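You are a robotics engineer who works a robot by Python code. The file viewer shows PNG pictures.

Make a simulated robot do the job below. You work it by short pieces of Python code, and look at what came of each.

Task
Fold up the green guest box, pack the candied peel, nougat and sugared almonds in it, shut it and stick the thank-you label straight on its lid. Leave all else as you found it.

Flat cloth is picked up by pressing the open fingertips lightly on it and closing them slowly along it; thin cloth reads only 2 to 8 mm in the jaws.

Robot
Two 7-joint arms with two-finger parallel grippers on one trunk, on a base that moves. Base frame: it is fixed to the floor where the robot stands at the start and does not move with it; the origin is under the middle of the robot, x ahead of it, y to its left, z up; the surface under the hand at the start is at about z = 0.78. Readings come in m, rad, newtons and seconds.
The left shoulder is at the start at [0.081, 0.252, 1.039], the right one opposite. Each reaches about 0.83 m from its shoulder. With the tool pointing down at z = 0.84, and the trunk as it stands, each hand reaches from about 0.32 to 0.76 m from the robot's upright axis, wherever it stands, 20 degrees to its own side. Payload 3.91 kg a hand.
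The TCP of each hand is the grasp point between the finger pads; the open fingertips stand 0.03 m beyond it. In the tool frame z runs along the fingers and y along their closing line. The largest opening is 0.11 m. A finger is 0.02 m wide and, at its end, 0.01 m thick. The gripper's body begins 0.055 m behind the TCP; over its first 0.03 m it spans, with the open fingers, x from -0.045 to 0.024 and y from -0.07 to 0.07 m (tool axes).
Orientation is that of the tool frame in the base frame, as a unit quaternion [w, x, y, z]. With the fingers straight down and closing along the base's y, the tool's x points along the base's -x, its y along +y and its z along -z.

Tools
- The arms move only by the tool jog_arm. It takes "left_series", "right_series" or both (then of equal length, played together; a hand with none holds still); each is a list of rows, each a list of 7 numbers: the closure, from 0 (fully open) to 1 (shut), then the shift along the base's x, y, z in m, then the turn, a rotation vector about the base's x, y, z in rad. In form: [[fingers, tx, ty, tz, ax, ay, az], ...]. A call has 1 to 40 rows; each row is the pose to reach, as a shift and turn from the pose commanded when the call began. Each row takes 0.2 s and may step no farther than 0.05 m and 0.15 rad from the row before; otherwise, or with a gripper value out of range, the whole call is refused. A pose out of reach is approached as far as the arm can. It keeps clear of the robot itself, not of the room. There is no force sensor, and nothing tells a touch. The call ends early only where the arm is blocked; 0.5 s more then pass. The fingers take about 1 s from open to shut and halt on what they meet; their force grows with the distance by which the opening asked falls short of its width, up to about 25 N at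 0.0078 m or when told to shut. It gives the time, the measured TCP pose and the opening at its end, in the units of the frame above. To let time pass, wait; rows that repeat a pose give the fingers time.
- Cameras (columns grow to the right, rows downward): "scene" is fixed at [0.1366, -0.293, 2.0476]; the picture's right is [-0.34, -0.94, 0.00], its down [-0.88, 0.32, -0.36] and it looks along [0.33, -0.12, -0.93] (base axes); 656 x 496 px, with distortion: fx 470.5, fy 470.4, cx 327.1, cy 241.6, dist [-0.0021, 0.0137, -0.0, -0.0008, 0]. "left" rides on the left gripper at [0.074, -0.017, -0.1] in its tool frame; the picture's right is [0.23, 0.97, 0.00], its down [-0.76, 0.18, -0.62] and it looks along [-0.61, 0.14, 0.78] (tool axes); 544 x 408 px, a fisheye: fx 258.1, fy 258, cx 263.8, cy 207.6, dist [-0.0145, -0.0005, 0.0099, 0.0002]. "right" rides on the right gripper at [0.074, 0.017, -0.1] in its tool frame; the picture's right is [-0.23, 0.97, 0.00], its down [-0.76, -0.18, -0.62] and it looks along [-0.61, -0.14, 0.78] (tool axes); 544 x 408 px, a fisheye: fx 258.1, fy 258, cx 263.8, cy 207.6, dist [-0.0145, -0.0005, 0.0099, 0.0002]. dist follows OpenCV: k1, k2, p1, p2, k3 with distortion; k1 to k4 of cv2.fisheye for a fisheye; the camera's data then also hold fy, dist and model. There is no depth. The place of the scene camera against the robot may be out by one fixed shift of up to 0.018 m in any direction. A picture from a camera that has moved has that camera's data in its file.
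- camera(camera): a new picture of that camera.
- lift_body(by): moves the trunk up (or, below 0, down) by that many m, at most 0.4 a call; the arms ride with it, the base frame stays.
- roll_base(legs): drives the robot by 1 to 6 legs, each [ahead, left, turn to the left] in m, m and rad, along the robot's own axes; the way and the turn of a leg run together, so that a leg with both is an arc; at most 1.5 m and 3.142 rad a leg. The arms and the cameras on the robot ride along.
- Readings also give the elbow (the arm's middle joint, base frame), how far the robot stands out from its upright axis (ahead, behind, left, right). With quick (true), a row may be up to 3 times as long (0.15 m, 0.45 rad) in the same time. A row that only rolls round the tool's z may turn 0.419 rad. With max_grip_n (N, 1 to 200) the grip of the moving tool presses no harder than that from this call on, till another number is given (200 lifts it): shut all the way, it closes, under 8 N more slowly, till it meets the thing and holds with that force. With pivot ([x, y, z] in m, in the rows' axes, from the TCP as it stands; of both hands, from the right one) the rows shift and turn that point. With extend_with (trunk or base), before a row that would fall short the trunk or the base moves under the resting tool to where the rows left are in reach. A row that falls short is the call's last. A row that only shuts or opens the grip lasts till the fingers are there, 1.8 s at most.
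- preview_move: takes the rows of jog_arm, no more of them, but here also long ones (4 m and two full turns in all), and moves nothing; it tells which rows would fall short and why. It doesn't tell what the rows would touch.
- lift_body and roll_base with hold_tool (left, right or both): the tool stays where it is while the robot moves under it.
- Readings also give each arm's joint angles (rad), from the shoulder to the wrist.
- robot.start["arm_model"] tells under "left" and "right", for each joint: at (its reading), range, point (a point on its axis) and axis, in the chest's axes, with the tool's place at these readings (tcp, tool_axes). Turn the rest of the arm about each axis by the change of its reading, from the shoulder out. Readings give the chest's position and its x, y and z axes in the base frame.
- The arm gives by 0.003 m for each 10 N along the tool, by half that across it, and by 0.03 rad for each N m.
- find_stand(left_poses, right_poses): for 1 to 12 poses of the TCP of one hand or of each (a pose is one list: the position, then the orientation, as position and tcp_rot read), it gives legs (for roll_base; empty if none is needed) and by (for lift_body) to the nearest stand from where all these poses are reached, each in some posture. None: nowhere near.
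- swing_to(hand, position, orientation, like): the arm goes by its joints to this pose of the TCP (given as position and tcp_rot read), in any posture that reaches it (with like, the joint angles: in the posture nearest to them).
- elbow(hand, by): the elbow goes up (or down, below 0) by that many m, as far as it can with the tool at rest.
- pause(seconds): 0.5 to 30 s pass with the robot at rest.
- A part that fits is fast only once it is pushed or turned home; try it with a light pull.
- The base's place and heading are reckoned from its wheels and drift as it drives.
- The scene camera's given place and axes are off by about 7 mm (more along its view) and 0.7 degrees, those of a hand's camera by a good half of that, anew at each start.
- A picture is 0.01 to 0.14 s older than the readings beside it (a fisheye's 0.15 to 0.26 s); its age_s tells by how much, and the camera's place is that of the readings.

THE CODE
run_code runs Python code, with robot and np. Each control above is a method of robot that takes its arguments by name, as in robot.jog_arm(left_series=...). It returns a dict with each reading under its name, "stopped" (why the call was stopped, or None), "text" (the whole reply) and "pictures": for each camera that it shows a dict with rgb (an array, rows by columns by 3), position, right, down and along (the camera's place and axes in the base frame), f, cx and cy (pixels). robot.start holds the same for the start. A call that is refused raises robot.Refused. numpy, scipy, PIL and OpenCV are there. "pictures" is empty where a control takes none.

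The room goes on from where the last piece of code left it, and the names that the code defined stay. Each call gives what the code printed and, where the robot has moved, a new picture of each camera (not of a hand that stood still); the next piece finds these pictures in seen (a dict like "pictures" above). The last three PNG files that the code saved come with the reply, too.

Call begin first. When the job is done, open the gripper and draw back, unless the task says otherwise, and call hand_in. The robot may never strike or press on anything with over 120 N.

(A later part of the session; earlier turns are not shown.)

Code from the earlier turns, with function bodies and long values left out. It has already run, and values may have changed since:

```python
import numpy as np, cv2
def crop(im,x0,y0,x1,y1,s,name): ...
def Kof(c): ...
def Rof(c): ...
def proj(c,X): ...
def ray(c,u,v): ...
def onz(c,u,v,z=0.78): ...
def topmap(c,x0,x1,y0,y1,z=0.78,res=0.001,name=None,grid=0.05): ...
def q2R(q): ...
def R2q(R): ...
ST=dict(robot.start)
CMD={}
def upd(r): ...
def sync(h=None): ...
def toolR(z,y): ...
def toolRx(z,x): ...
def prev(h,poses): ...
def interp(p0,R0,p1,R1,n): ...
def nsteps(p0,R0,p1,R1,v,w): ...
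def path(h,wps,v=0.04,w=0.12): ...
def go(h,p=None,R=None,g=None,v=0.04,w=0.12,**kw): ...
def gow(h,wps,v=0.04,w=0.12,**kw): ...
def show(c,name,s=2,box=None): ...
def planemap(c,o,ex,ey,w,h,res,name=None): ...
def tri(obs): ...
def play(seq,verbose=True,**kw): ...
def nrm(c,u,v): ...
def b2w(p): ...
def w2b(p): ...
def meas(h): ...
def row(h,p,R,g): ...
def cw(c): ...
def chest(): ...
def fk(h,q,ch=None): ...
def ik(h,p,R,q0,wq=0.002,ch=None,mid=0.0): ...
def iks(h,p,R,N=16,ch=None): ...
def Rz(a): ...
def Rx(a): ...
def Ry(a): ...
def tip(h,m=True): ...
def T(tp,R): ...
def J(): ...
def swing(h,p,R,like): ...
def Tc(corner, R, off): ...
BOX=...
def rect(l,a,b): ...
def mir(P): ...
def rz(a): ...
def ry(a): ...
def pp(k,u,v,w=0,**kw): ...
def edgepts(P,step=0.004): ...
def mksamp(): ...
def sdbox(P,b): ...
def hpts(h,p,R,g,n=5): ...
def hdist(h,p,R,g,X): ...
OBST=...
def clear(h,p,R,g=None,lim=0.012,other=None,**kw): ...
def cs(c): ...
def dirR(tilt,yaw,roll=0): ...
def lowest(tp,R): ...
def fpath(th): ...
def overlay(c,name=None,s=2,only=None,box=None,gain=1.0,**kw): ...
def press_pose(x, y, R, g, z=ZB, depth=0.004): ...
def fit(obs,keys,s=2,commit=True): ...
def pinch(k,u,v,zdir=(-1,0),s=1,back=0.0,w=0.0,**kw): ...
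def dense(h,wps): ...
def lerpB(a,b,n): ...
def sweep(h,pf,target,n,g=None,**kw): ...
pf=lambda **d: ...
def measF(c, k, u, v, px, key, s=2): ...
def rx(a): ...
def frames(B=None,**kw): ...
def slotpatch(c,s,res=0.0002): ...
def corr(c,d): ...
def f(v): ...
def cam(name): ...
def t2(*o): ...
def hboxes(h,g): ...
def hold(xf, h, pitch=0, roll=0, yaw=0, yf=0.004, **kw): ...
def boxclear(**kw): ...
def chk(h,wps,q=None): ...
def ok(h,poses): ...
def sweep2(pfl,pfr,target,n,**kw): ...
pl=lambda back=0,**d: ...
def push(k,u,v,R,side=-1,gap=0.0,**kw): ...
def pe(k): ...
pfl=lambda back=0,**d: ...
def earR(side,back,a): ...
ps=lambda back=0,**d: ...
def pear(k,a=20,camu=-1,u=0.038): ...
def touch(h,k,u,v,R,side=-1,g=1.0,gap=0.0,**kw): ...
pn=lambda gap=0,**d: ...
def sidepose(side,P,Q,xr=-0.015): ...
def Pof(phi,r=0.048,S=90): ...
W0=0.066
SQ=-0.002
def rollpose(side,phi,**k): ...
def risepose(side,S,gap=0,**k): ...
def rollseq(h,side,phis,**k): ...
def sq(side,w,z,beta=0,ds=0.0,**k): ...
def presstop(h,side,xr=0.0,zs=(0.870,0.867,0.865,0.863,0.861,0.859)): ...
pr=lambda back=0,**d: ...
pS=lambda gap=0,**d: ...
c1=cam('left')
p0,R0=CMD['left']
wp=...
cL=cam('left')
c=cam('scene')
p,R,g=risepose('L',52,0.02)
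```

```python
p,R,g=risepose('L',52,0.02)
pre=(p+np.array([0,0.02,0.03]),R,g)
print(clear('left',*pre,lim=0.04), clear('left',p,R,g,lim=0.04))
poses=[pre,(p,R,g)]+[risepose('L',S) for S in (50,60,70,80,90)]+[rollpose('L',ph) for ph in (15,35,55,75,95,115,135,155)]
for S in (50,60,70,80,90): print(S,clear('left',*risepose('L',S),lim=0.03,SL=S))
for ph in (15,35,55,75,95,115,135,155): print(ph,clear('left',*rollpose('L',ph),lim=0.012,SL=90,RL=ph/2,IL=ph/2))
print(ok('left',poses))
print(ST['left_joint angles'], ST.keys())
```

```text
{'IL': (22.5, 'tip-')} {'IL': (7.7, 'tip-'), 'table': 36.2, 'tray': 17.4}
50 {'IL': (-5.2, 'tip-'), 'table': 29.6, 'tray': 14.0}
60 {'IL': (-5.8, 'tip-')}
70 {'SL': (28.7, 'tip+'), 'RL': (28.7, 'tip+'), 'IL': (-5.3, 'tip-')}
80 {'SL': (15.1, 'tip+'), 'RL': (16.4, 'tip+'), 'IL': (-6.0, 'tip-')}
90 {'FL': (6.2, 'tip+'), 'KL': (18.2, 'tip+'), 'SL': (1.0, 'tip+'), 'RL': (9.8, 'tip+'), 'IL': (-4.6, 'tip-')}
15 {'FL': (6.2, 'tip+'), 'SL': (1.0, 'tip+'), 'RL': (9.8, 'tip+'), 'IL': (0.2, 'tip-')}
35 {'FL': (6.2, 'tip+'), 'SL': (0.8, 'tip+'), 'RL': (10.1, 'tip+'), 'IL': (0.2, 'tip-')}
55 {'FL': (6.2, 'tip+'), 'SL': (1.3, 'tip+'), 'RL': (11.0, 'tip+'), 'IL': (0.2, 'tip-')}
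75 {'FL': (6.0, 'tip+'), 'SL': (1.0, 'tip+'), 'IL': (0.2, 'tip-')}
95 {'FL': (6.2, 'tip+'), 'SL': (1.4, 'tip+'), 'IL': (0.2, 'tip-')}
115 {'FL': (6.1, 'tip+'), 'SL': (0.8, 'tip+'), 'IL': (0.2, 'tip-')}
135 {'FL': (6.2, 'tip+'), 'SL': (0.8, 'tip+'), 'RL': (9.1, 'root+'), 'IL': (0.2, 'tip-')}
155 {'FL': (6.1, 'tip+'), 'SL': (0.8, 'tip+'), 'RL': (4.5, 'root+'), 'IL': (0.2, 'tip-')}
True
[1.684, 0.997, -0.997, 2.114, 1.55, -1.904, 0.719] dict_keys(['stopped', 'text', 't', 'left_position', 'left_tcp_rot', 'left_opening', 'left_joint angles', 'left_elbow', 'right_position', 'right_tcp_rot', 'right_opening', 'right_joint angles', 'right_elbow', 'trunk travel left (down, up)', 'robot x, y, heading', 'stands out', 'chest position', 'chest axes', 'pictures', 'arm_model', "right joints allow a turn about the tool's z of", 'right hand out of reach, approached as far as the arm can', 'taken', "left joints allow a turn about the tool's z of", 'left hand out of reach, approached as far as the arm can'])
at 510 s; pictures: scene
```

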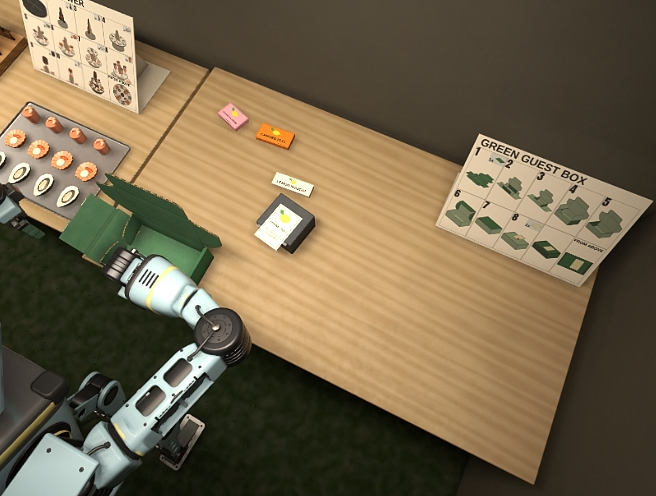

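```python
def risepose2(side,S,gap=0,**k):
    P=Pof(15*np.clip((S-50)/40,0,1),S=S)-[gap,0]; d=Pof(15); dq=np.array([SQ,d[1]-np.sqrt(W0**2-(d[0]-SQ)**2)])-d
    a=-np.radians(np.interp(S,[50,75],[18,0])); dq=np.array([dq[0]*np.cos(a)-dq[1]*np.sin(a),dq[0]*np.sin(a)+dq[1]*np.cos(a)])
    return sidepose(side,P,P+dq,**k)
for S in (50,60,70,80,90): 
    q=risepose2('L',S); print(S,q[1].apply([0,0,1]),clear('left',*q,lim=0.05,SL=S))
p,R,g=risepose2('L',52,0.02)
pre=(p+np.array([0,0.02,0.02]),R,g)
# check the way there
for a,b,c_ in path('left',[(pre[0]+[0,0.01,0.03],R,g),pre,(p,R,g)],0.04,0.12):
    r=clear('left',a,b,c_,lim=0.02)
    if r: print(np.round(a,3),r)
q=chk('left',[(a,b) for a,b,_ in path('left',[(pre[0]+[0,0.01,0.03],R,g),pre,(p,R,g)],0.04,0.3)])
```

```text
50 [ 0.     -0.864  -0.5035] {'RL': (46.8, 'tip-'), 'IL': (-5.8, 'tip-'), 'table': 43.7, 'tray': 44.7}
60 [ 0.     -0.9203 -0.3913] {'RL': (46.8, 'tip-'), 'IL': (-5.5, 'tip-'), 'table': 49.3}
70 [ 0.     -0.9621 -0.2728] {'SL': (32.1, 'tip+'), 'RL': (32.1, 'tip+'), 'IL': (-4.8, 'tip-')}
80 [ 0.     -0.9773 -0.2119] {'FL': (32.8, 'tip+'), 'KL': (41.4, 'tip+'), 'SL': (15.1, 'tip+'), 'RL': (16.4, 'tip+'), 'IL': (-6.0, 'tip-')}
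90 [ 0.     -0.9773 -0.2119] {'FL': (6.2, 'tip+'), 'KL': (18.2, 'tip+'), 'SL': (1.0, 'tip+'), 'RL': (9.8, 'tip+'), 'IL': (-4.6, 'tip-')}
[-0.062  0.266  0.893] {'IL': (17.5, 'tip-')}
[-0.062  0.246  0.873] {'IL': (6.1, 'tip-')}
[ 1.56  1.09 -0.92  2.02  1.67 -1.68  0.63] 0.0 0.0 elb [-0.31  0.52  1.07] wr [-0.1   0.31  1.16]
[ 1.43  1.14 -0.86  1.91  1.83 -1.48  0.5 ] 0.0 0.0 elb [-0.34  0.53  1.06] wr [-0.08  0.36  1.12]
[ 1.28  1.16 -0.8   1.77  2.04 -1.33  0.35] 0.0 0.0 elb [-0.35  0.53  1.05] wr [-0.07  0.41  1.07]
[ 1.13  1.12 -0.73  1.63  2.26 -1.26  0.19] 0.0 0.0 elb [-0.36  0.52  1.02] wr [-0.06  0.44  1.01]
[ 1.1   1.08 -0.75  1.61  2.23 -1.23  0.15] 0.0 0.0 elb [-0.36  0.52  1.01] wr [-0.06  0.43  0.98]
[ 1.08  1.04 -0.78  1.61  2.19 -1.18  0.15] 0.0 0.0 elb [-0.35  0.51  1.  ] wr [-0.06  0.41  0.96]
at 510 s; pictures: none, as the robot has not moved
```

```python
gow('left',[(pre[0]+[0,0.01,0.03],R,g),pre,(p,R,g)],v=0.02,w=0.12)
print(ST['left_joint angles'], b2w(ST['left_elbow']) if 'b2w' in globals() else ST['left_elbow'])
cl=cam('left'); overlay(cl,'l.png',s=2)
```

```text
left at [-0.0613  0.2467  0.8733] err mm [1.2 0.9 0.4] ang [-0.005  0.    -0.008] open 0.0662
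[1.129, 1.049, -0.841, 1.6, 2.227, -1.169, 0.122] [-0.3502  0.5111  1.0026]
at 513 s; pictures: scene, left, l.png
```

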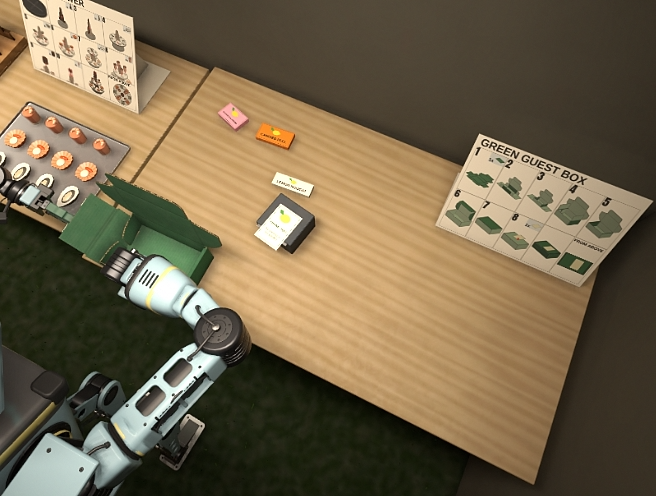

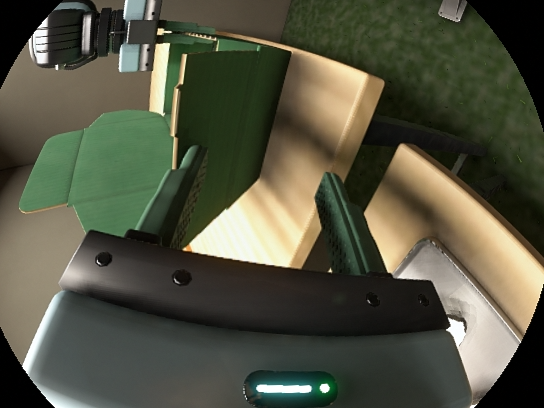

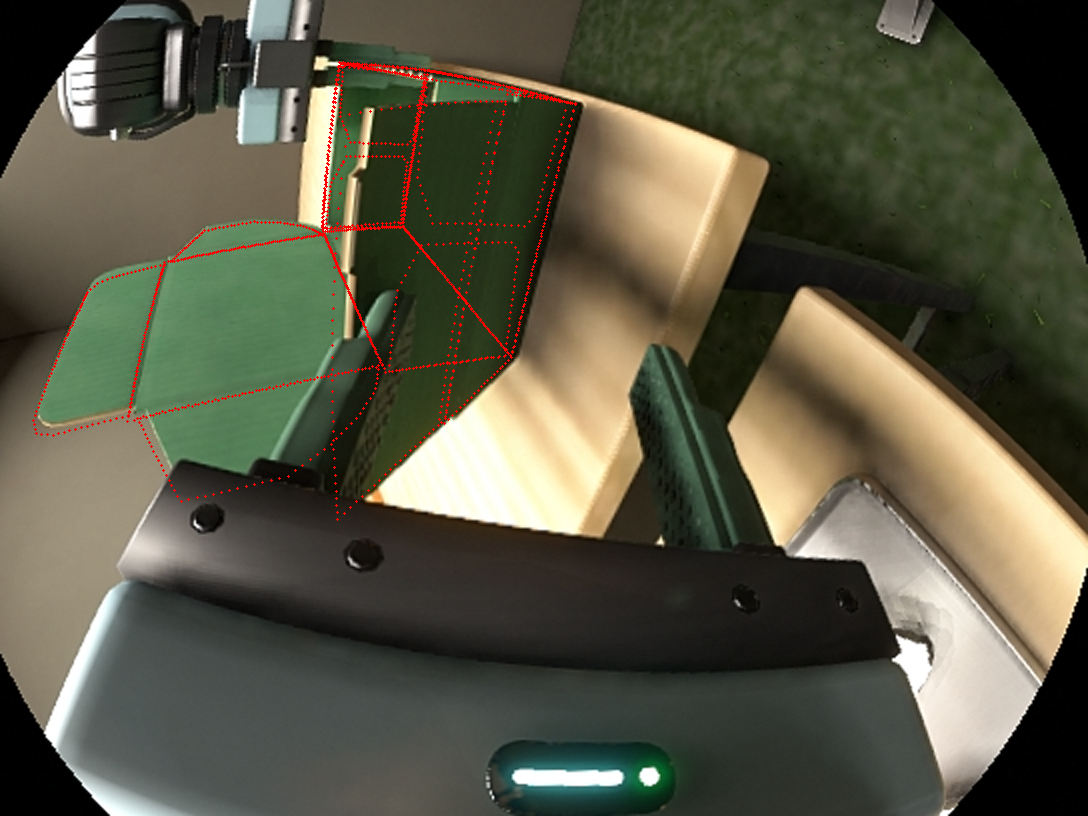

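```python
BOX['y']=-0.019
gow('left',[risepose2('L',S) for S in (52,55,60,65,70,75,80,85,90)],v=0.012)
BOX.update(SL=90,RL=7,IL=8)
cl=cam('left'); overlay(cl,'l.png',s=2)
```

```text
left at [-0.061   0.1262  0.8888] err mm [ 1.5  0.9 -0.4] ang [-0.005  0.    -0.008] open 0.0662
at 517 s; pictures: scene, left, l.png
```

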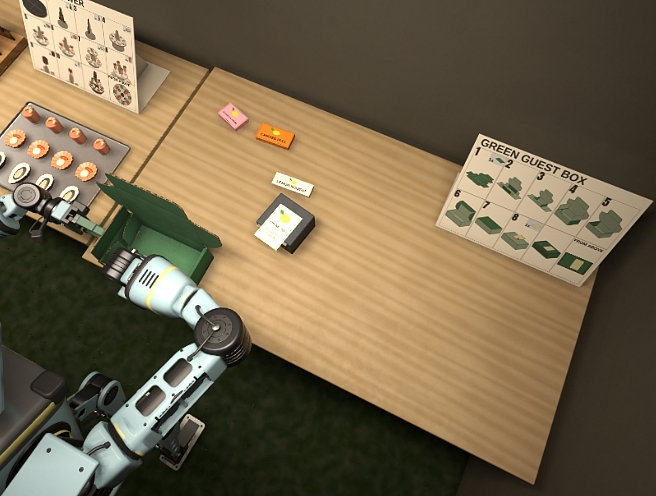

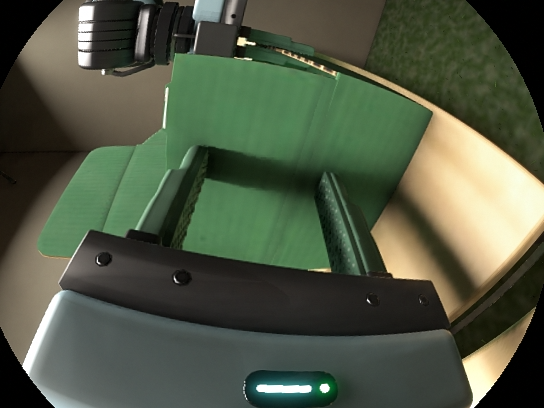

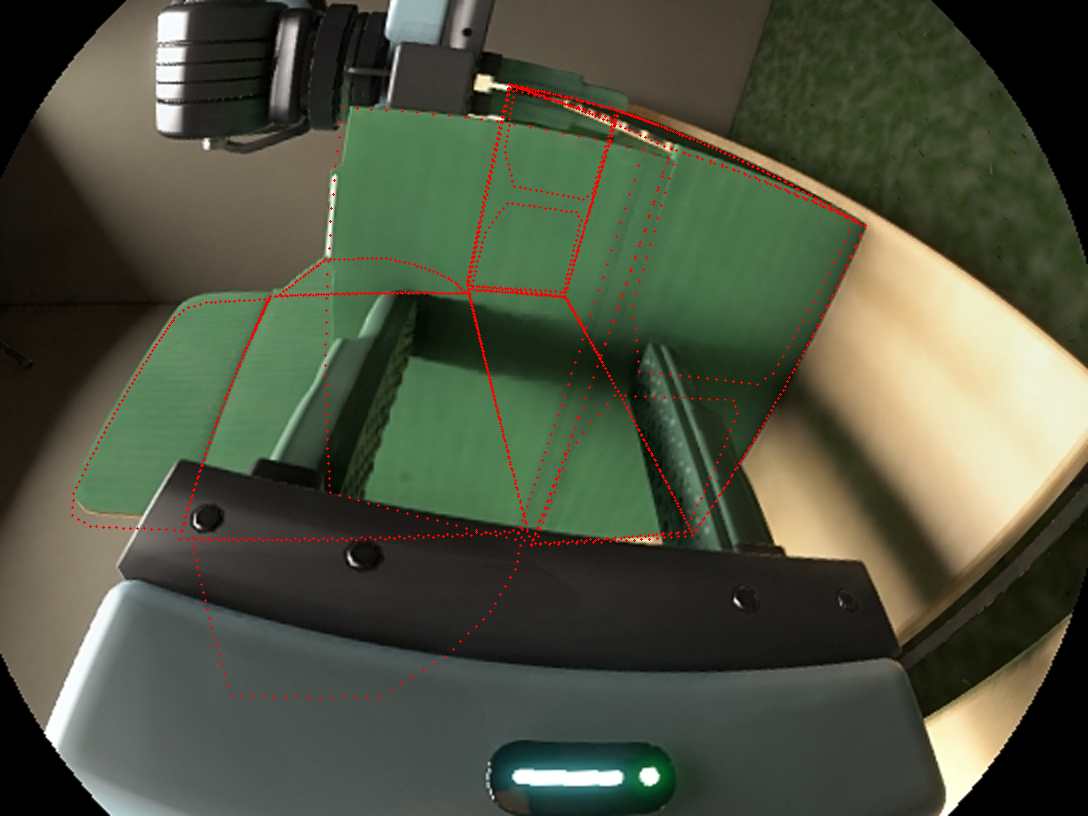

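```python
gow('left',[rollpose('L',ph) for ph in (15,25,35,45,55,65,75,85,95)],v=0.012)
BOX.update(RL=47,IL=48)
cl=cam('left'); overlay(cl,'l.png',s=2)
```

```text
left at [-0.0614  0.0924  0.8706] err mm [1.1 0.4 0.4] ang [-0.005  0.002 -0.   ] open 0.0666
at 520 s; pictures: scene, left, l.png
```

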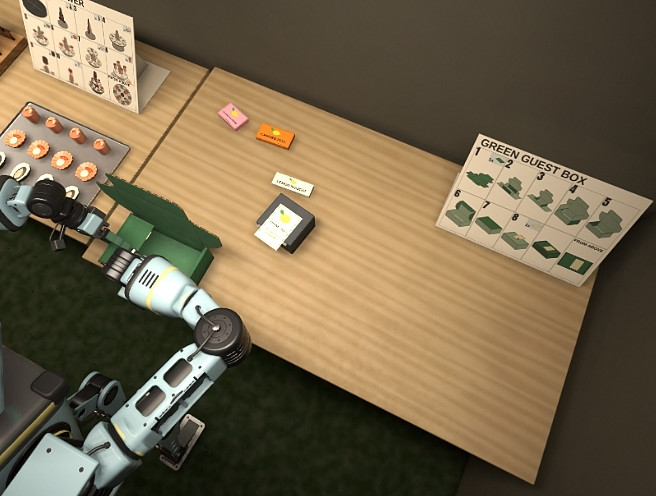

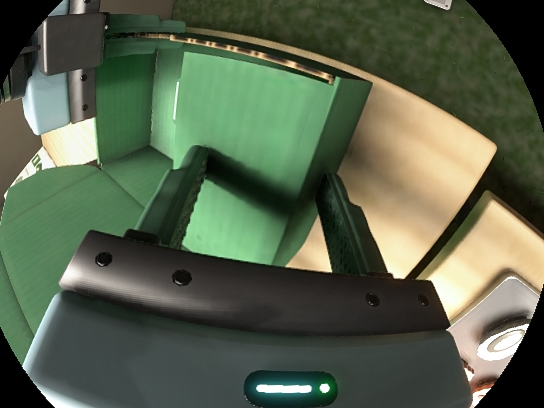

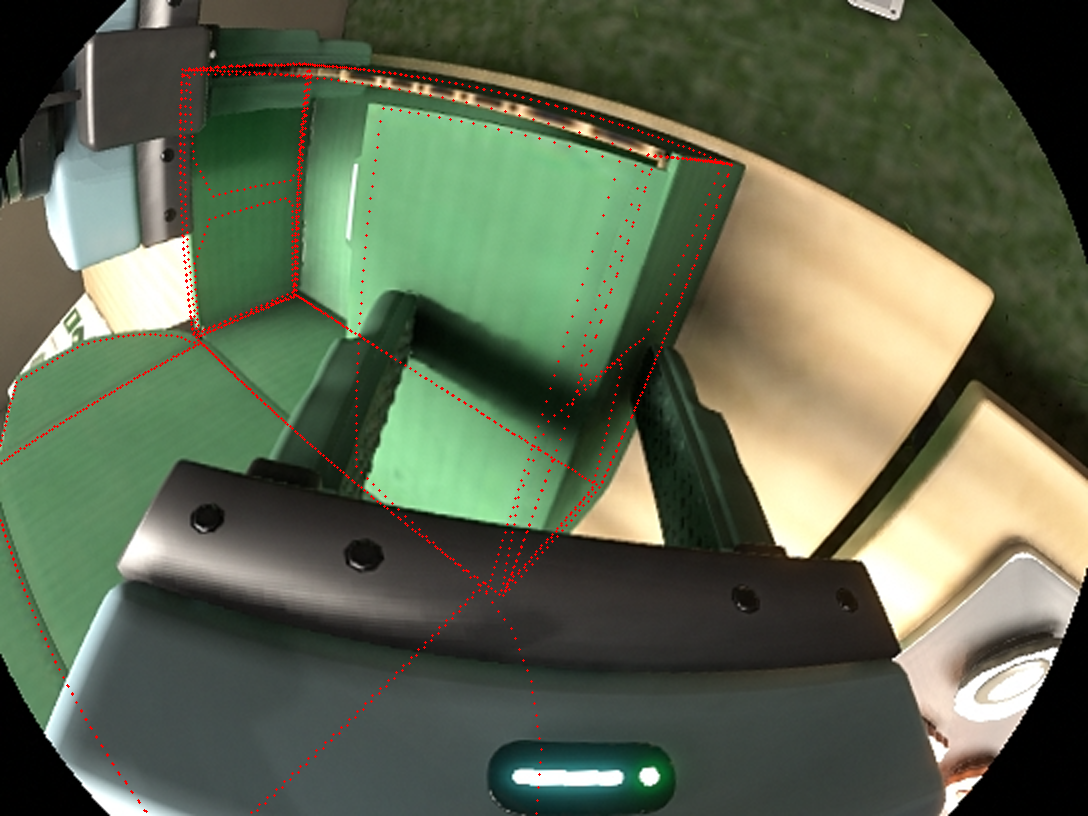

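```python
rollseq('left','L',[101,108,115,122,129])
BOX.update(RL=64,IL=65)
cl=cam('left'); overlay(cl,'l.png',s=2)
```

```text
left at [-0.0597  0.0882  0.8593] err mm [2.8 0.9 1. ] ang [-0.005  0.003 -0.002] open 0.0479
at 522 s; pictures: scene, left, l.png
```

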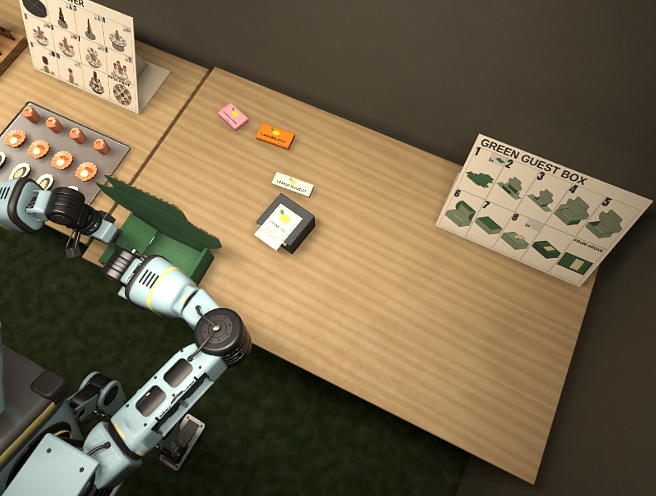

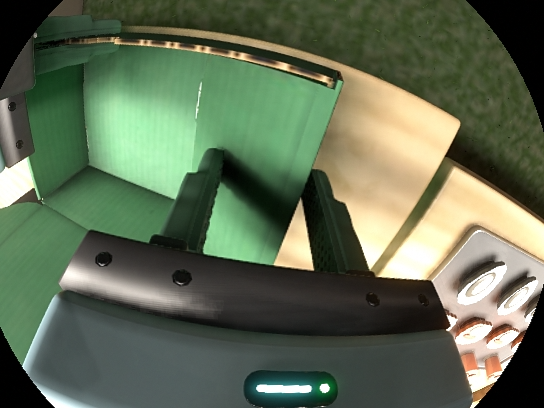

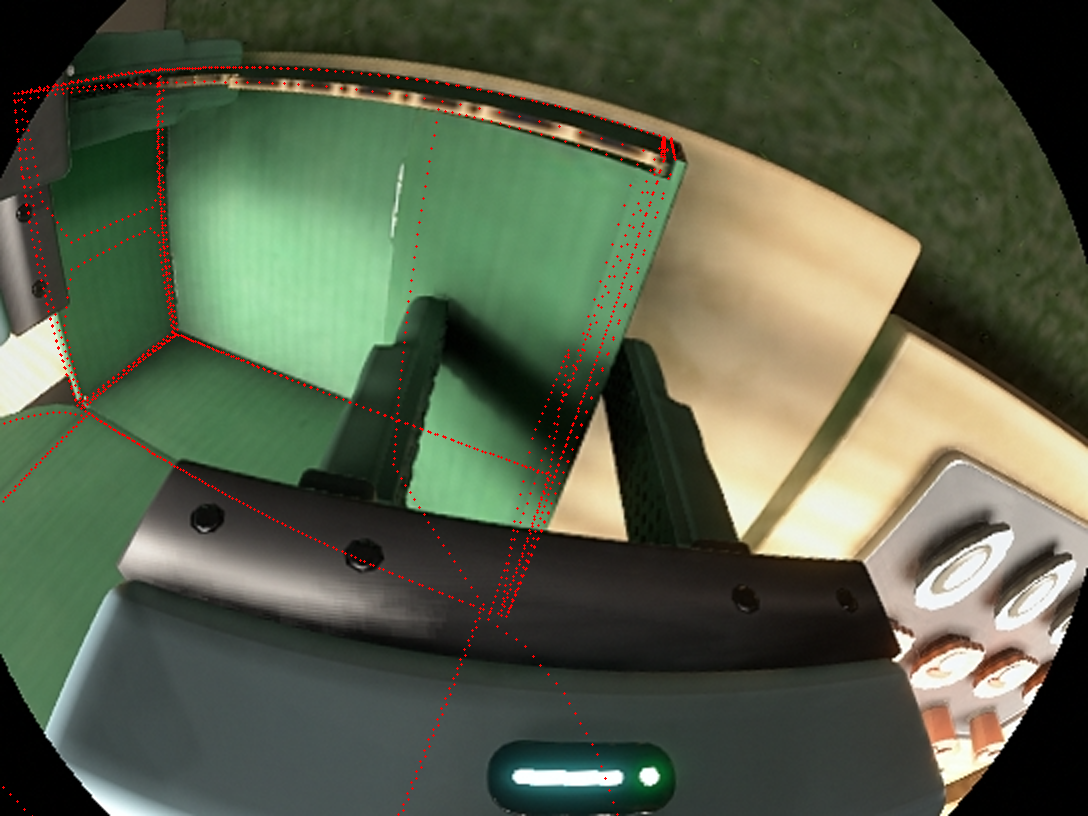

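```python
rollseq('left','L',[136,143,150,155])
BOX.update(RL=77,IL=78)
cl=cam('left'); overlay(cl,'l0.png',s=2)
seq=[sq('L',0.027,0.036,2)]*3+[sq('L',0.031,0.029,1)]*2+[sq('L',0.035,0.021,0)]*2+[sq('L',0.039,0.014,0)]*2
play({'left':seq})
cl=cam('left'); overlay(cl,'l.png',s=2)
```

```text
left at [-0.0605  0.0907  0.8514] err mm [2.  0.4 2.8] ang [-0.002  0.003  0.002] open 0.0305
left at [-0.0611  0.0847  0.8261] err mm [1.4 1.2 0.7] ang [-0.001  0.006 -0.002] open 0.0395
at 526 s; pictures: scene, left, l0.png, l.png
```

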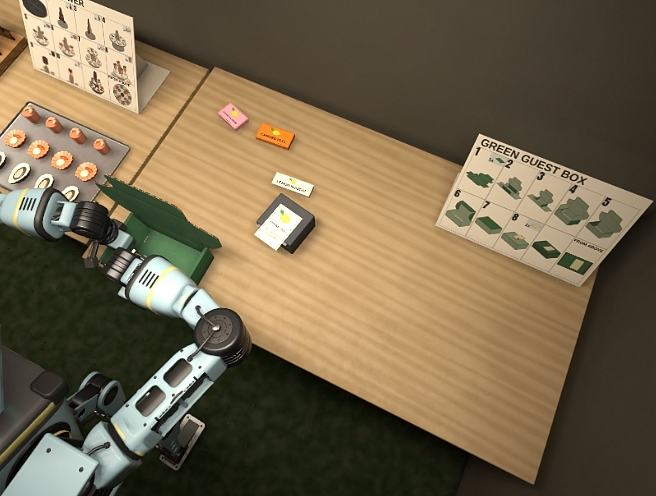

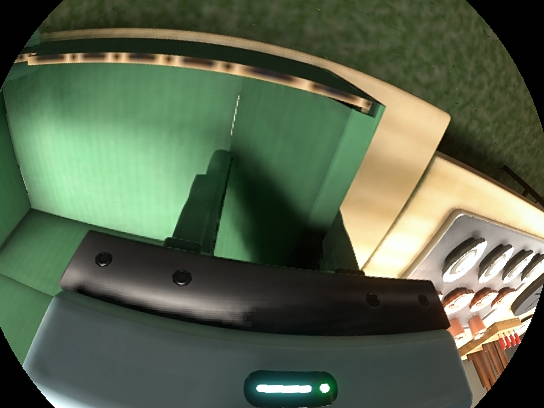

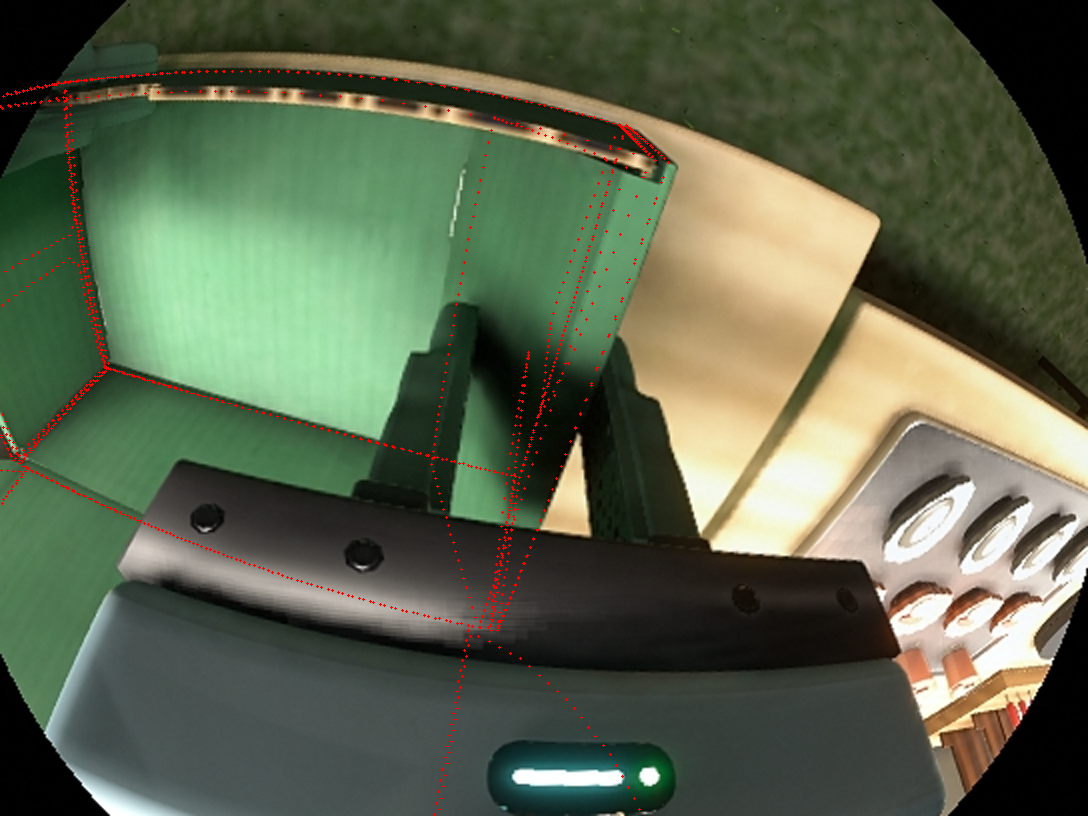

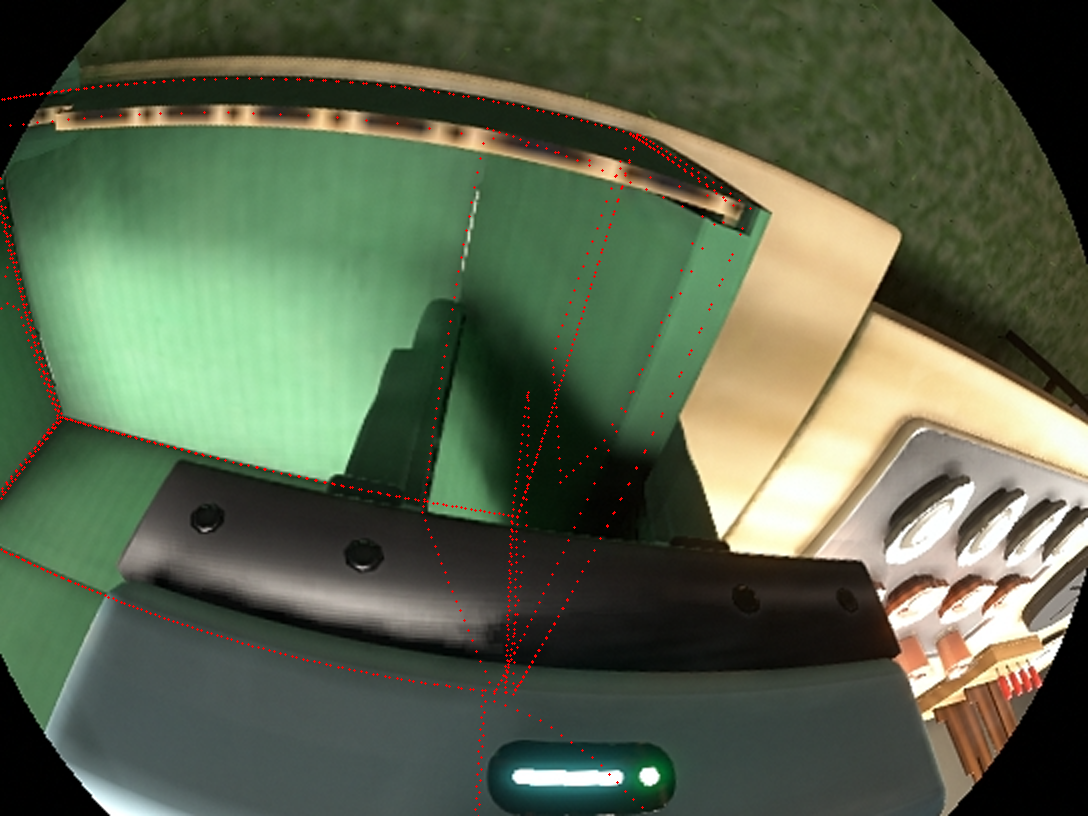

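```python
ds=-0.0015
for w in (0.034,0.029,0.024,0.019):
    play({'left':[sq('L',w,0.014,0,ds)]*3})
cl=cam('left'); overlay(cl,'l0.png',s=2,RL=85,IL=85)
for beta in (2,4):
    for i in range(2):
        p,R,g=sq('L',ST['left_opening']-0.002,0.0145,beta,ds)
        play({'left':[(p,R,1.0)]*3})
cl=cam('left'); overlay(cl,'l.png',s=2,RL=88,IL=88)
```

```text
left at [-0.0614  0.0891  0.826 ] err mm [1.1 1.6 0.6] ang [-0.002  0.006 -0.002] open 0.0338
left at [-0.0613  0.0899  0.825 ] err mm [ 1.2 -0.1 -0.4] ang [-0.007  0.006 -0.002] open 0.0301
left at [-0.0615  0.0913  0.8266] err mm [ 1.  -1.2  1.2] ang [-0.018  0.007 -0.   ] open 0.0277
left at [-0.061   0.0942  0.8272] err mm [ 1.5 -0.8  1.8] ang [-0.025  0.007 -0.   ] open 0.025
left at [-0.0611  0.0964  0.8276] err mm [1.4 2.4 1.3] ang [-0.011  0.006 -0.   ] open 0.0189
left at [-0.0621  0.0957  0.8261] err mm [ 0.4 -1.4 -0.1] ang [-0.013  0.006  0.002] open 0.0181
left at [-0.062   0.1002  0.8263] err mm [ 0.5  1.6 -0.1] ang [-0.005  0.007 -0.   ] open 0.0134
left at [-0.062   0.1003  0.8263] err mm [ 0.5 -0.6  0.1] ang [-0.005  0.007 -0.   ] open 0.0133
at 533 s; pictures: scene, left, l0.png, l.png
```

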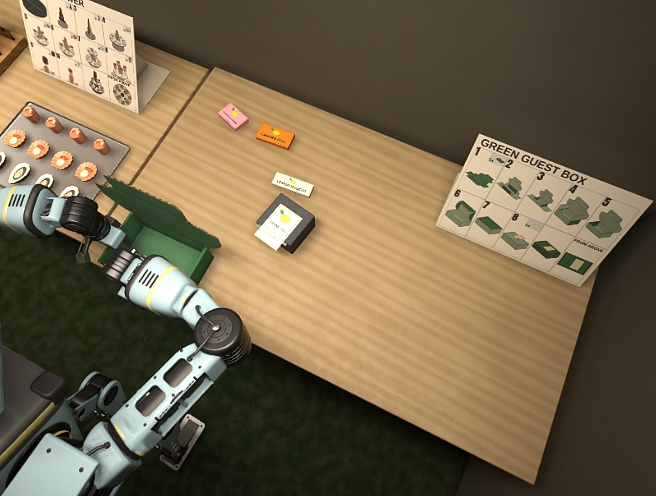

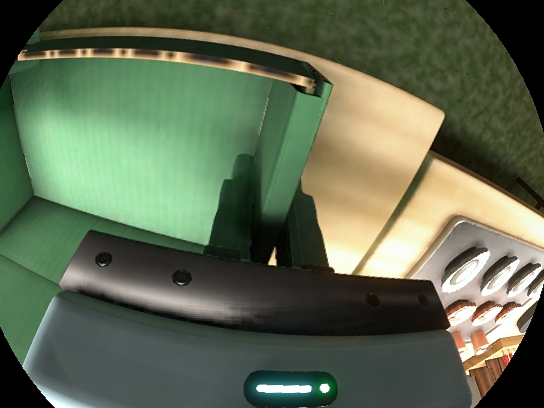

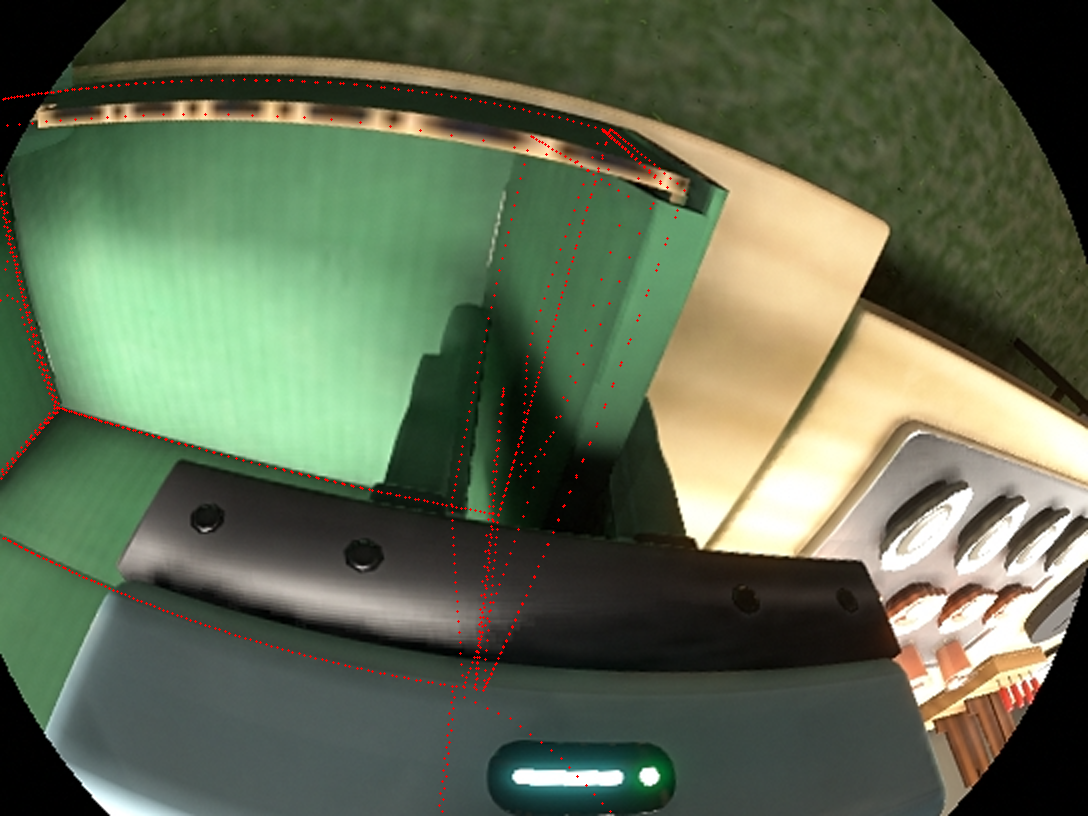

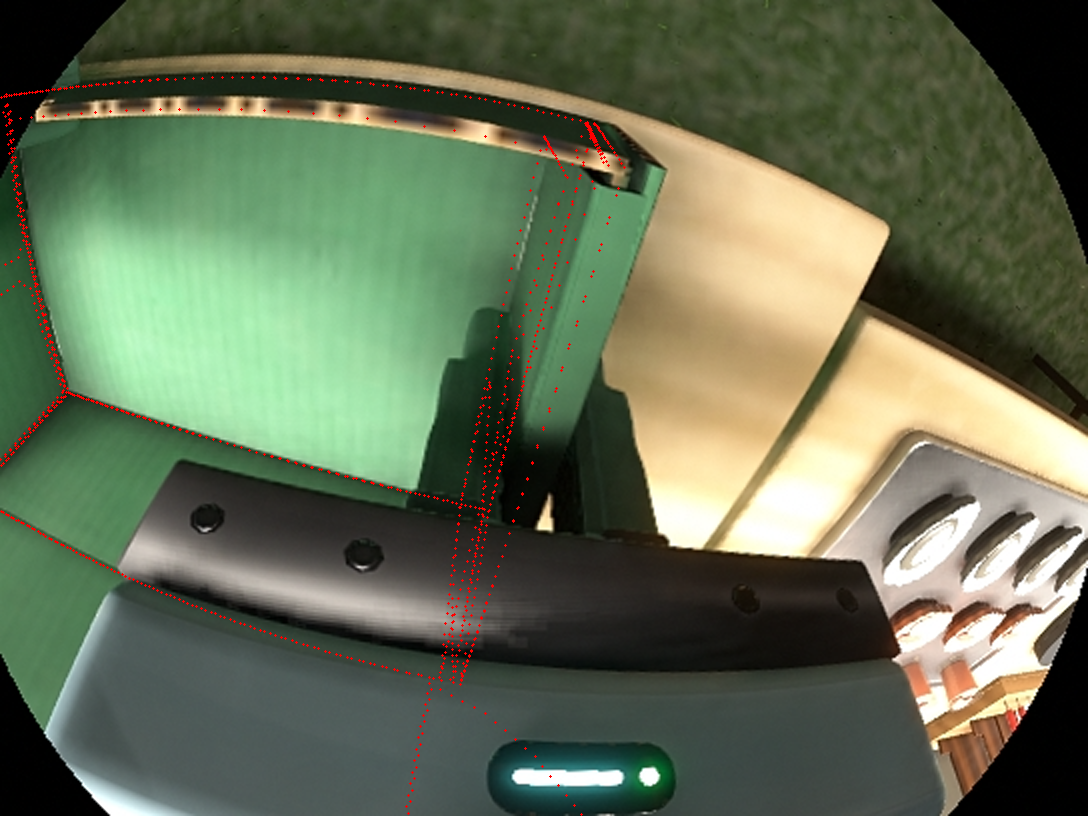

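```python
for beta in (2.5,1,0,0):
    p,R,g=sq('L',ST['left_opening']-0.002,0.0145,beta,ds)
    play({'left':[(p,R,1.0)]*3})
cl=cam('left'); overlay(cl,'l.png',s=2,RL=90,IL=90)
```

```text
left at [-0.062   0.1002  0.8264] err mm [0.5 0.1 0.3] ang [-0.013  0.004 -0.   ] open 0.0124
left at [-0.0621  0.1     0.8265] err mm [0.4 0.2 0.5] ang [-0.012  0.003  0.001] open 0.0111
left at [-0.0621  0.1003  0.8265] err mm [0.4 0.4 0.6] ang [-0.012  0.003  0.002] open 0.0101
left at [-0.0621  0.1003  0.8265] err mm [ 0.4 -0.1  0.6] ang [-0.011  0.004  0.002] open 0.01
at 536 s; pictures: scene, left, l.png
```

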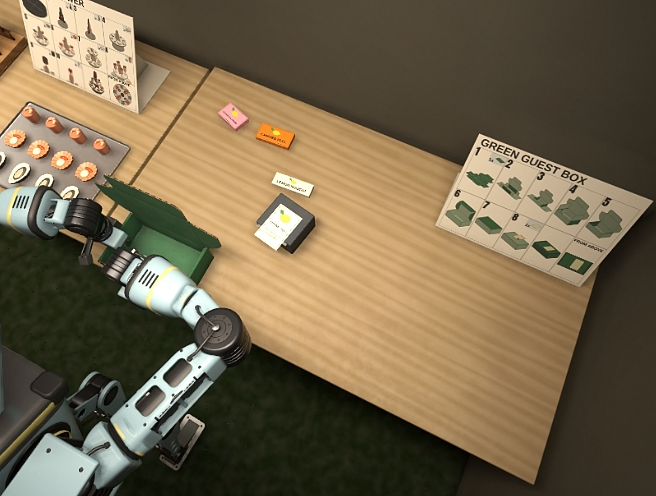

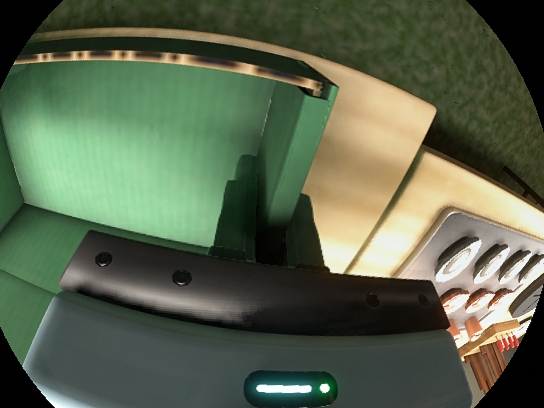

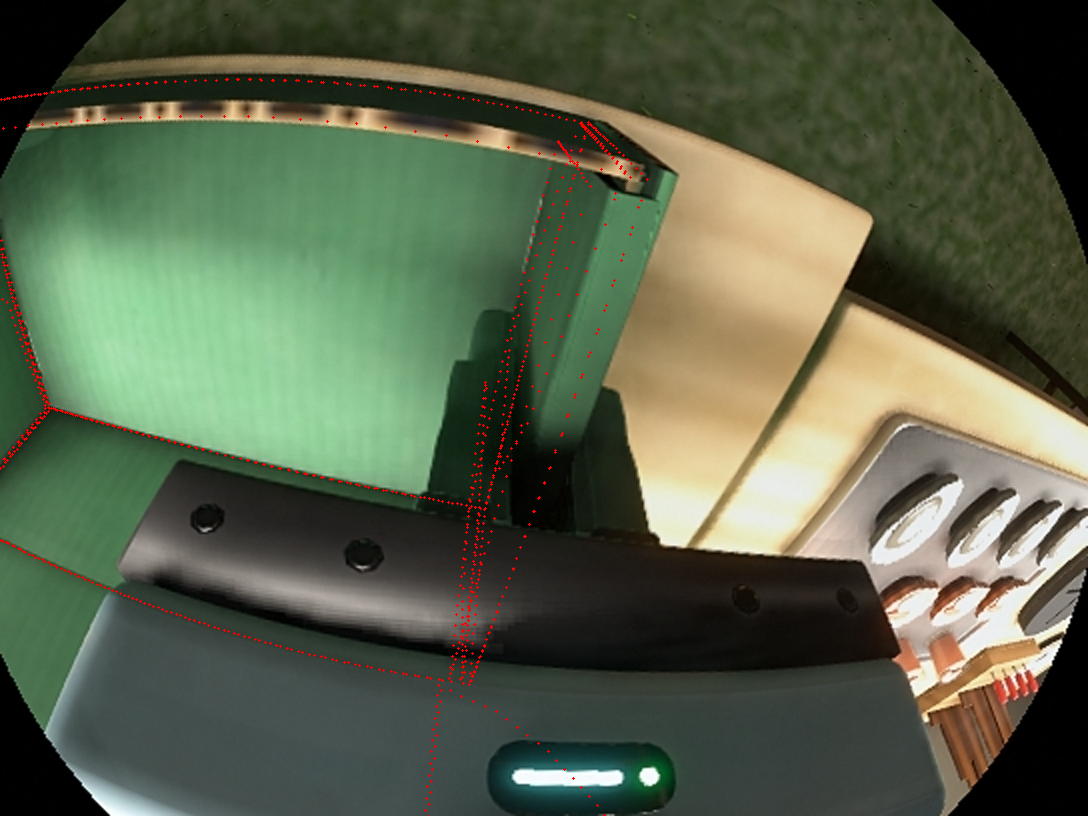

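```python
for beta in (-1,-1.7,-0.7):
    p,R,g=sq('L',ST['left_opening']-0.002,0.0145,beta,ds)
    play({'left':[(p,R,1.0)]*3})
```

```text
left at [-0.0621  0.1002  0.8265] err mm [0.4 0.2 0.7] ang [-0.021  0.003  0.001] open 0.0097
left at [-0.0621  0.1     0.8264] err mm [0.4 0.3 0.6] ang [-0.025  0.004  0.002] open 0.0097
left at [-0.062   0.1007  0.8263] err mm [0.5 0.4 0.4] ang [-0.009  0.003  0.002] open 0.0089
at 538 s; pictures: scene
```

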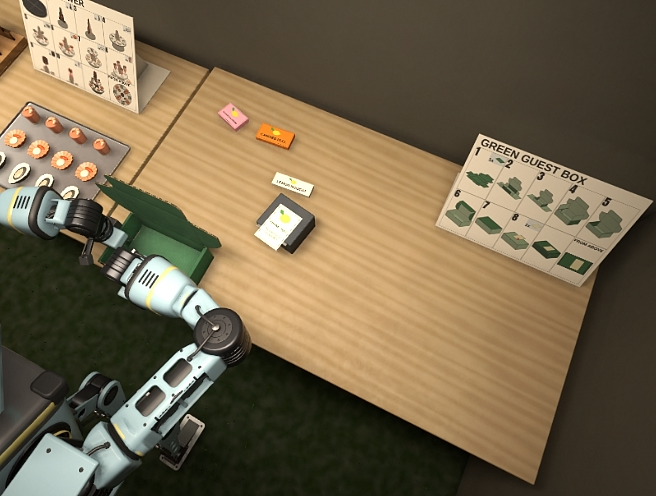

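```python
p,R=CMD['left']
for w in (0.0095,0.0135):
    play({'left':[(p,R,1-w/0.11)]*4})
c0=cam('left'); overlay(c0,'l0.png',s=2,RL=90,IL=90)
play({'left':[(p,R,1-0.03/0.11)]*4})
cl=cam('left'); overlay(cl,'l.png',s=2,RL=90,IL=90)
```

```text
left at [-0.0624  0.0994  0.8264] err mm [ 0.1 -0.9  0.5] ang [-0.007  0.004  0.002] open 0.0097
left at [-0.0625  0.0996  0.8265] err mm [-0.  -0.7  0.6] ang [-0.007  0.004  0.002] open 0.0139
left at [-0.0626  0.0995  0.8265] err mm [-0.1 -0.8  0.6] ang [-0.007  0.004  0.002] open 0.0296
at 541 s; pictures: scene, left, l0.png, l.png
```

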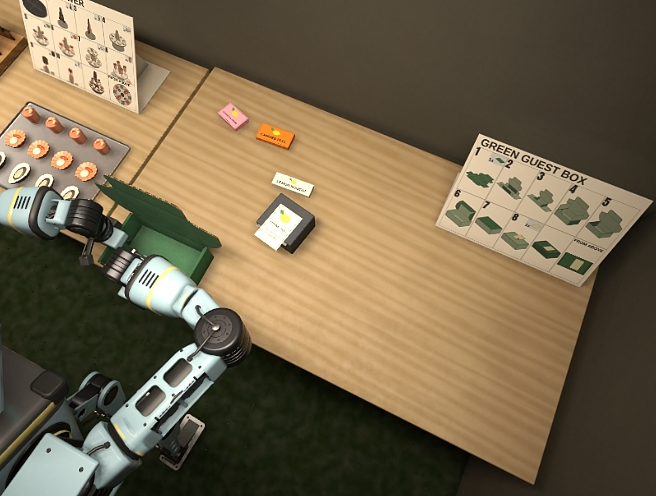

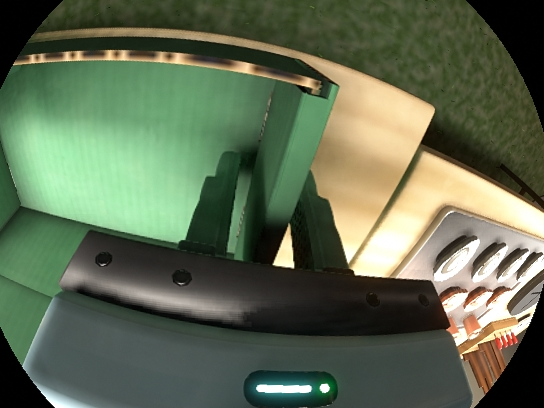

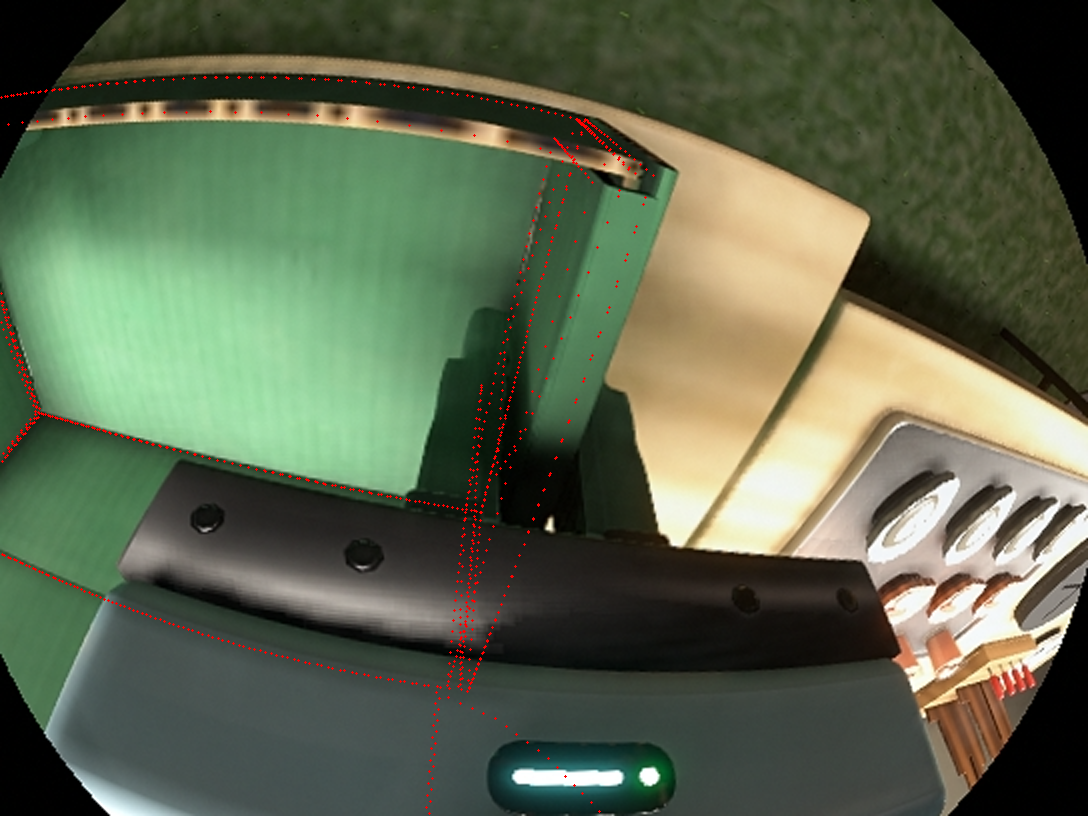

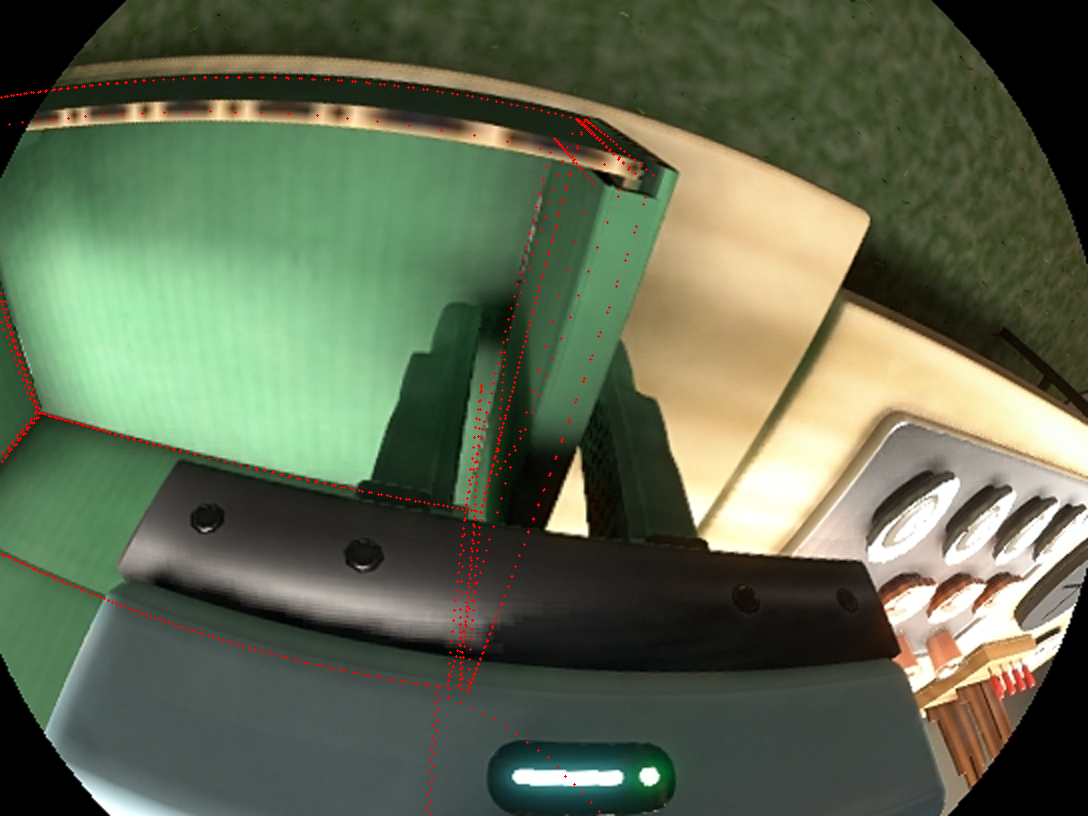

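```python
BOX.update(SL=90,RL=90,IL=90,FL=90,KL=90,y=-0.017)
go('left',CMD['left'][0]+[0,0,0.09],v=0.025)
presstop('left','L',xr=-0.005)
cl=cam('left'); overlay(cl,'l.png',s=2)
```

```text
left at [-0.0608  0.1018  0.9149] err mm [ 1.7  1.5 -1. ] ang [-0.007  0.004  0.002] open 0.0296
left at [-0.0518  0.0975  0.9151] err mm [0.7 0.5 0.1] ang [-0.003  0.001  0.002] open 0.0
0.87 0.8711
0.867 0.8679
0.865 0.8656
0.863 0.8618
0.861 0.863
0.859 0.8628
left at [-0.0511  0.0969  0.9205] err mm [ 1.4 -0.1  0.5] ang [-0.003  0.001  0.002] open 0.0
at 547 s; pictures: scene, left, l.png
```

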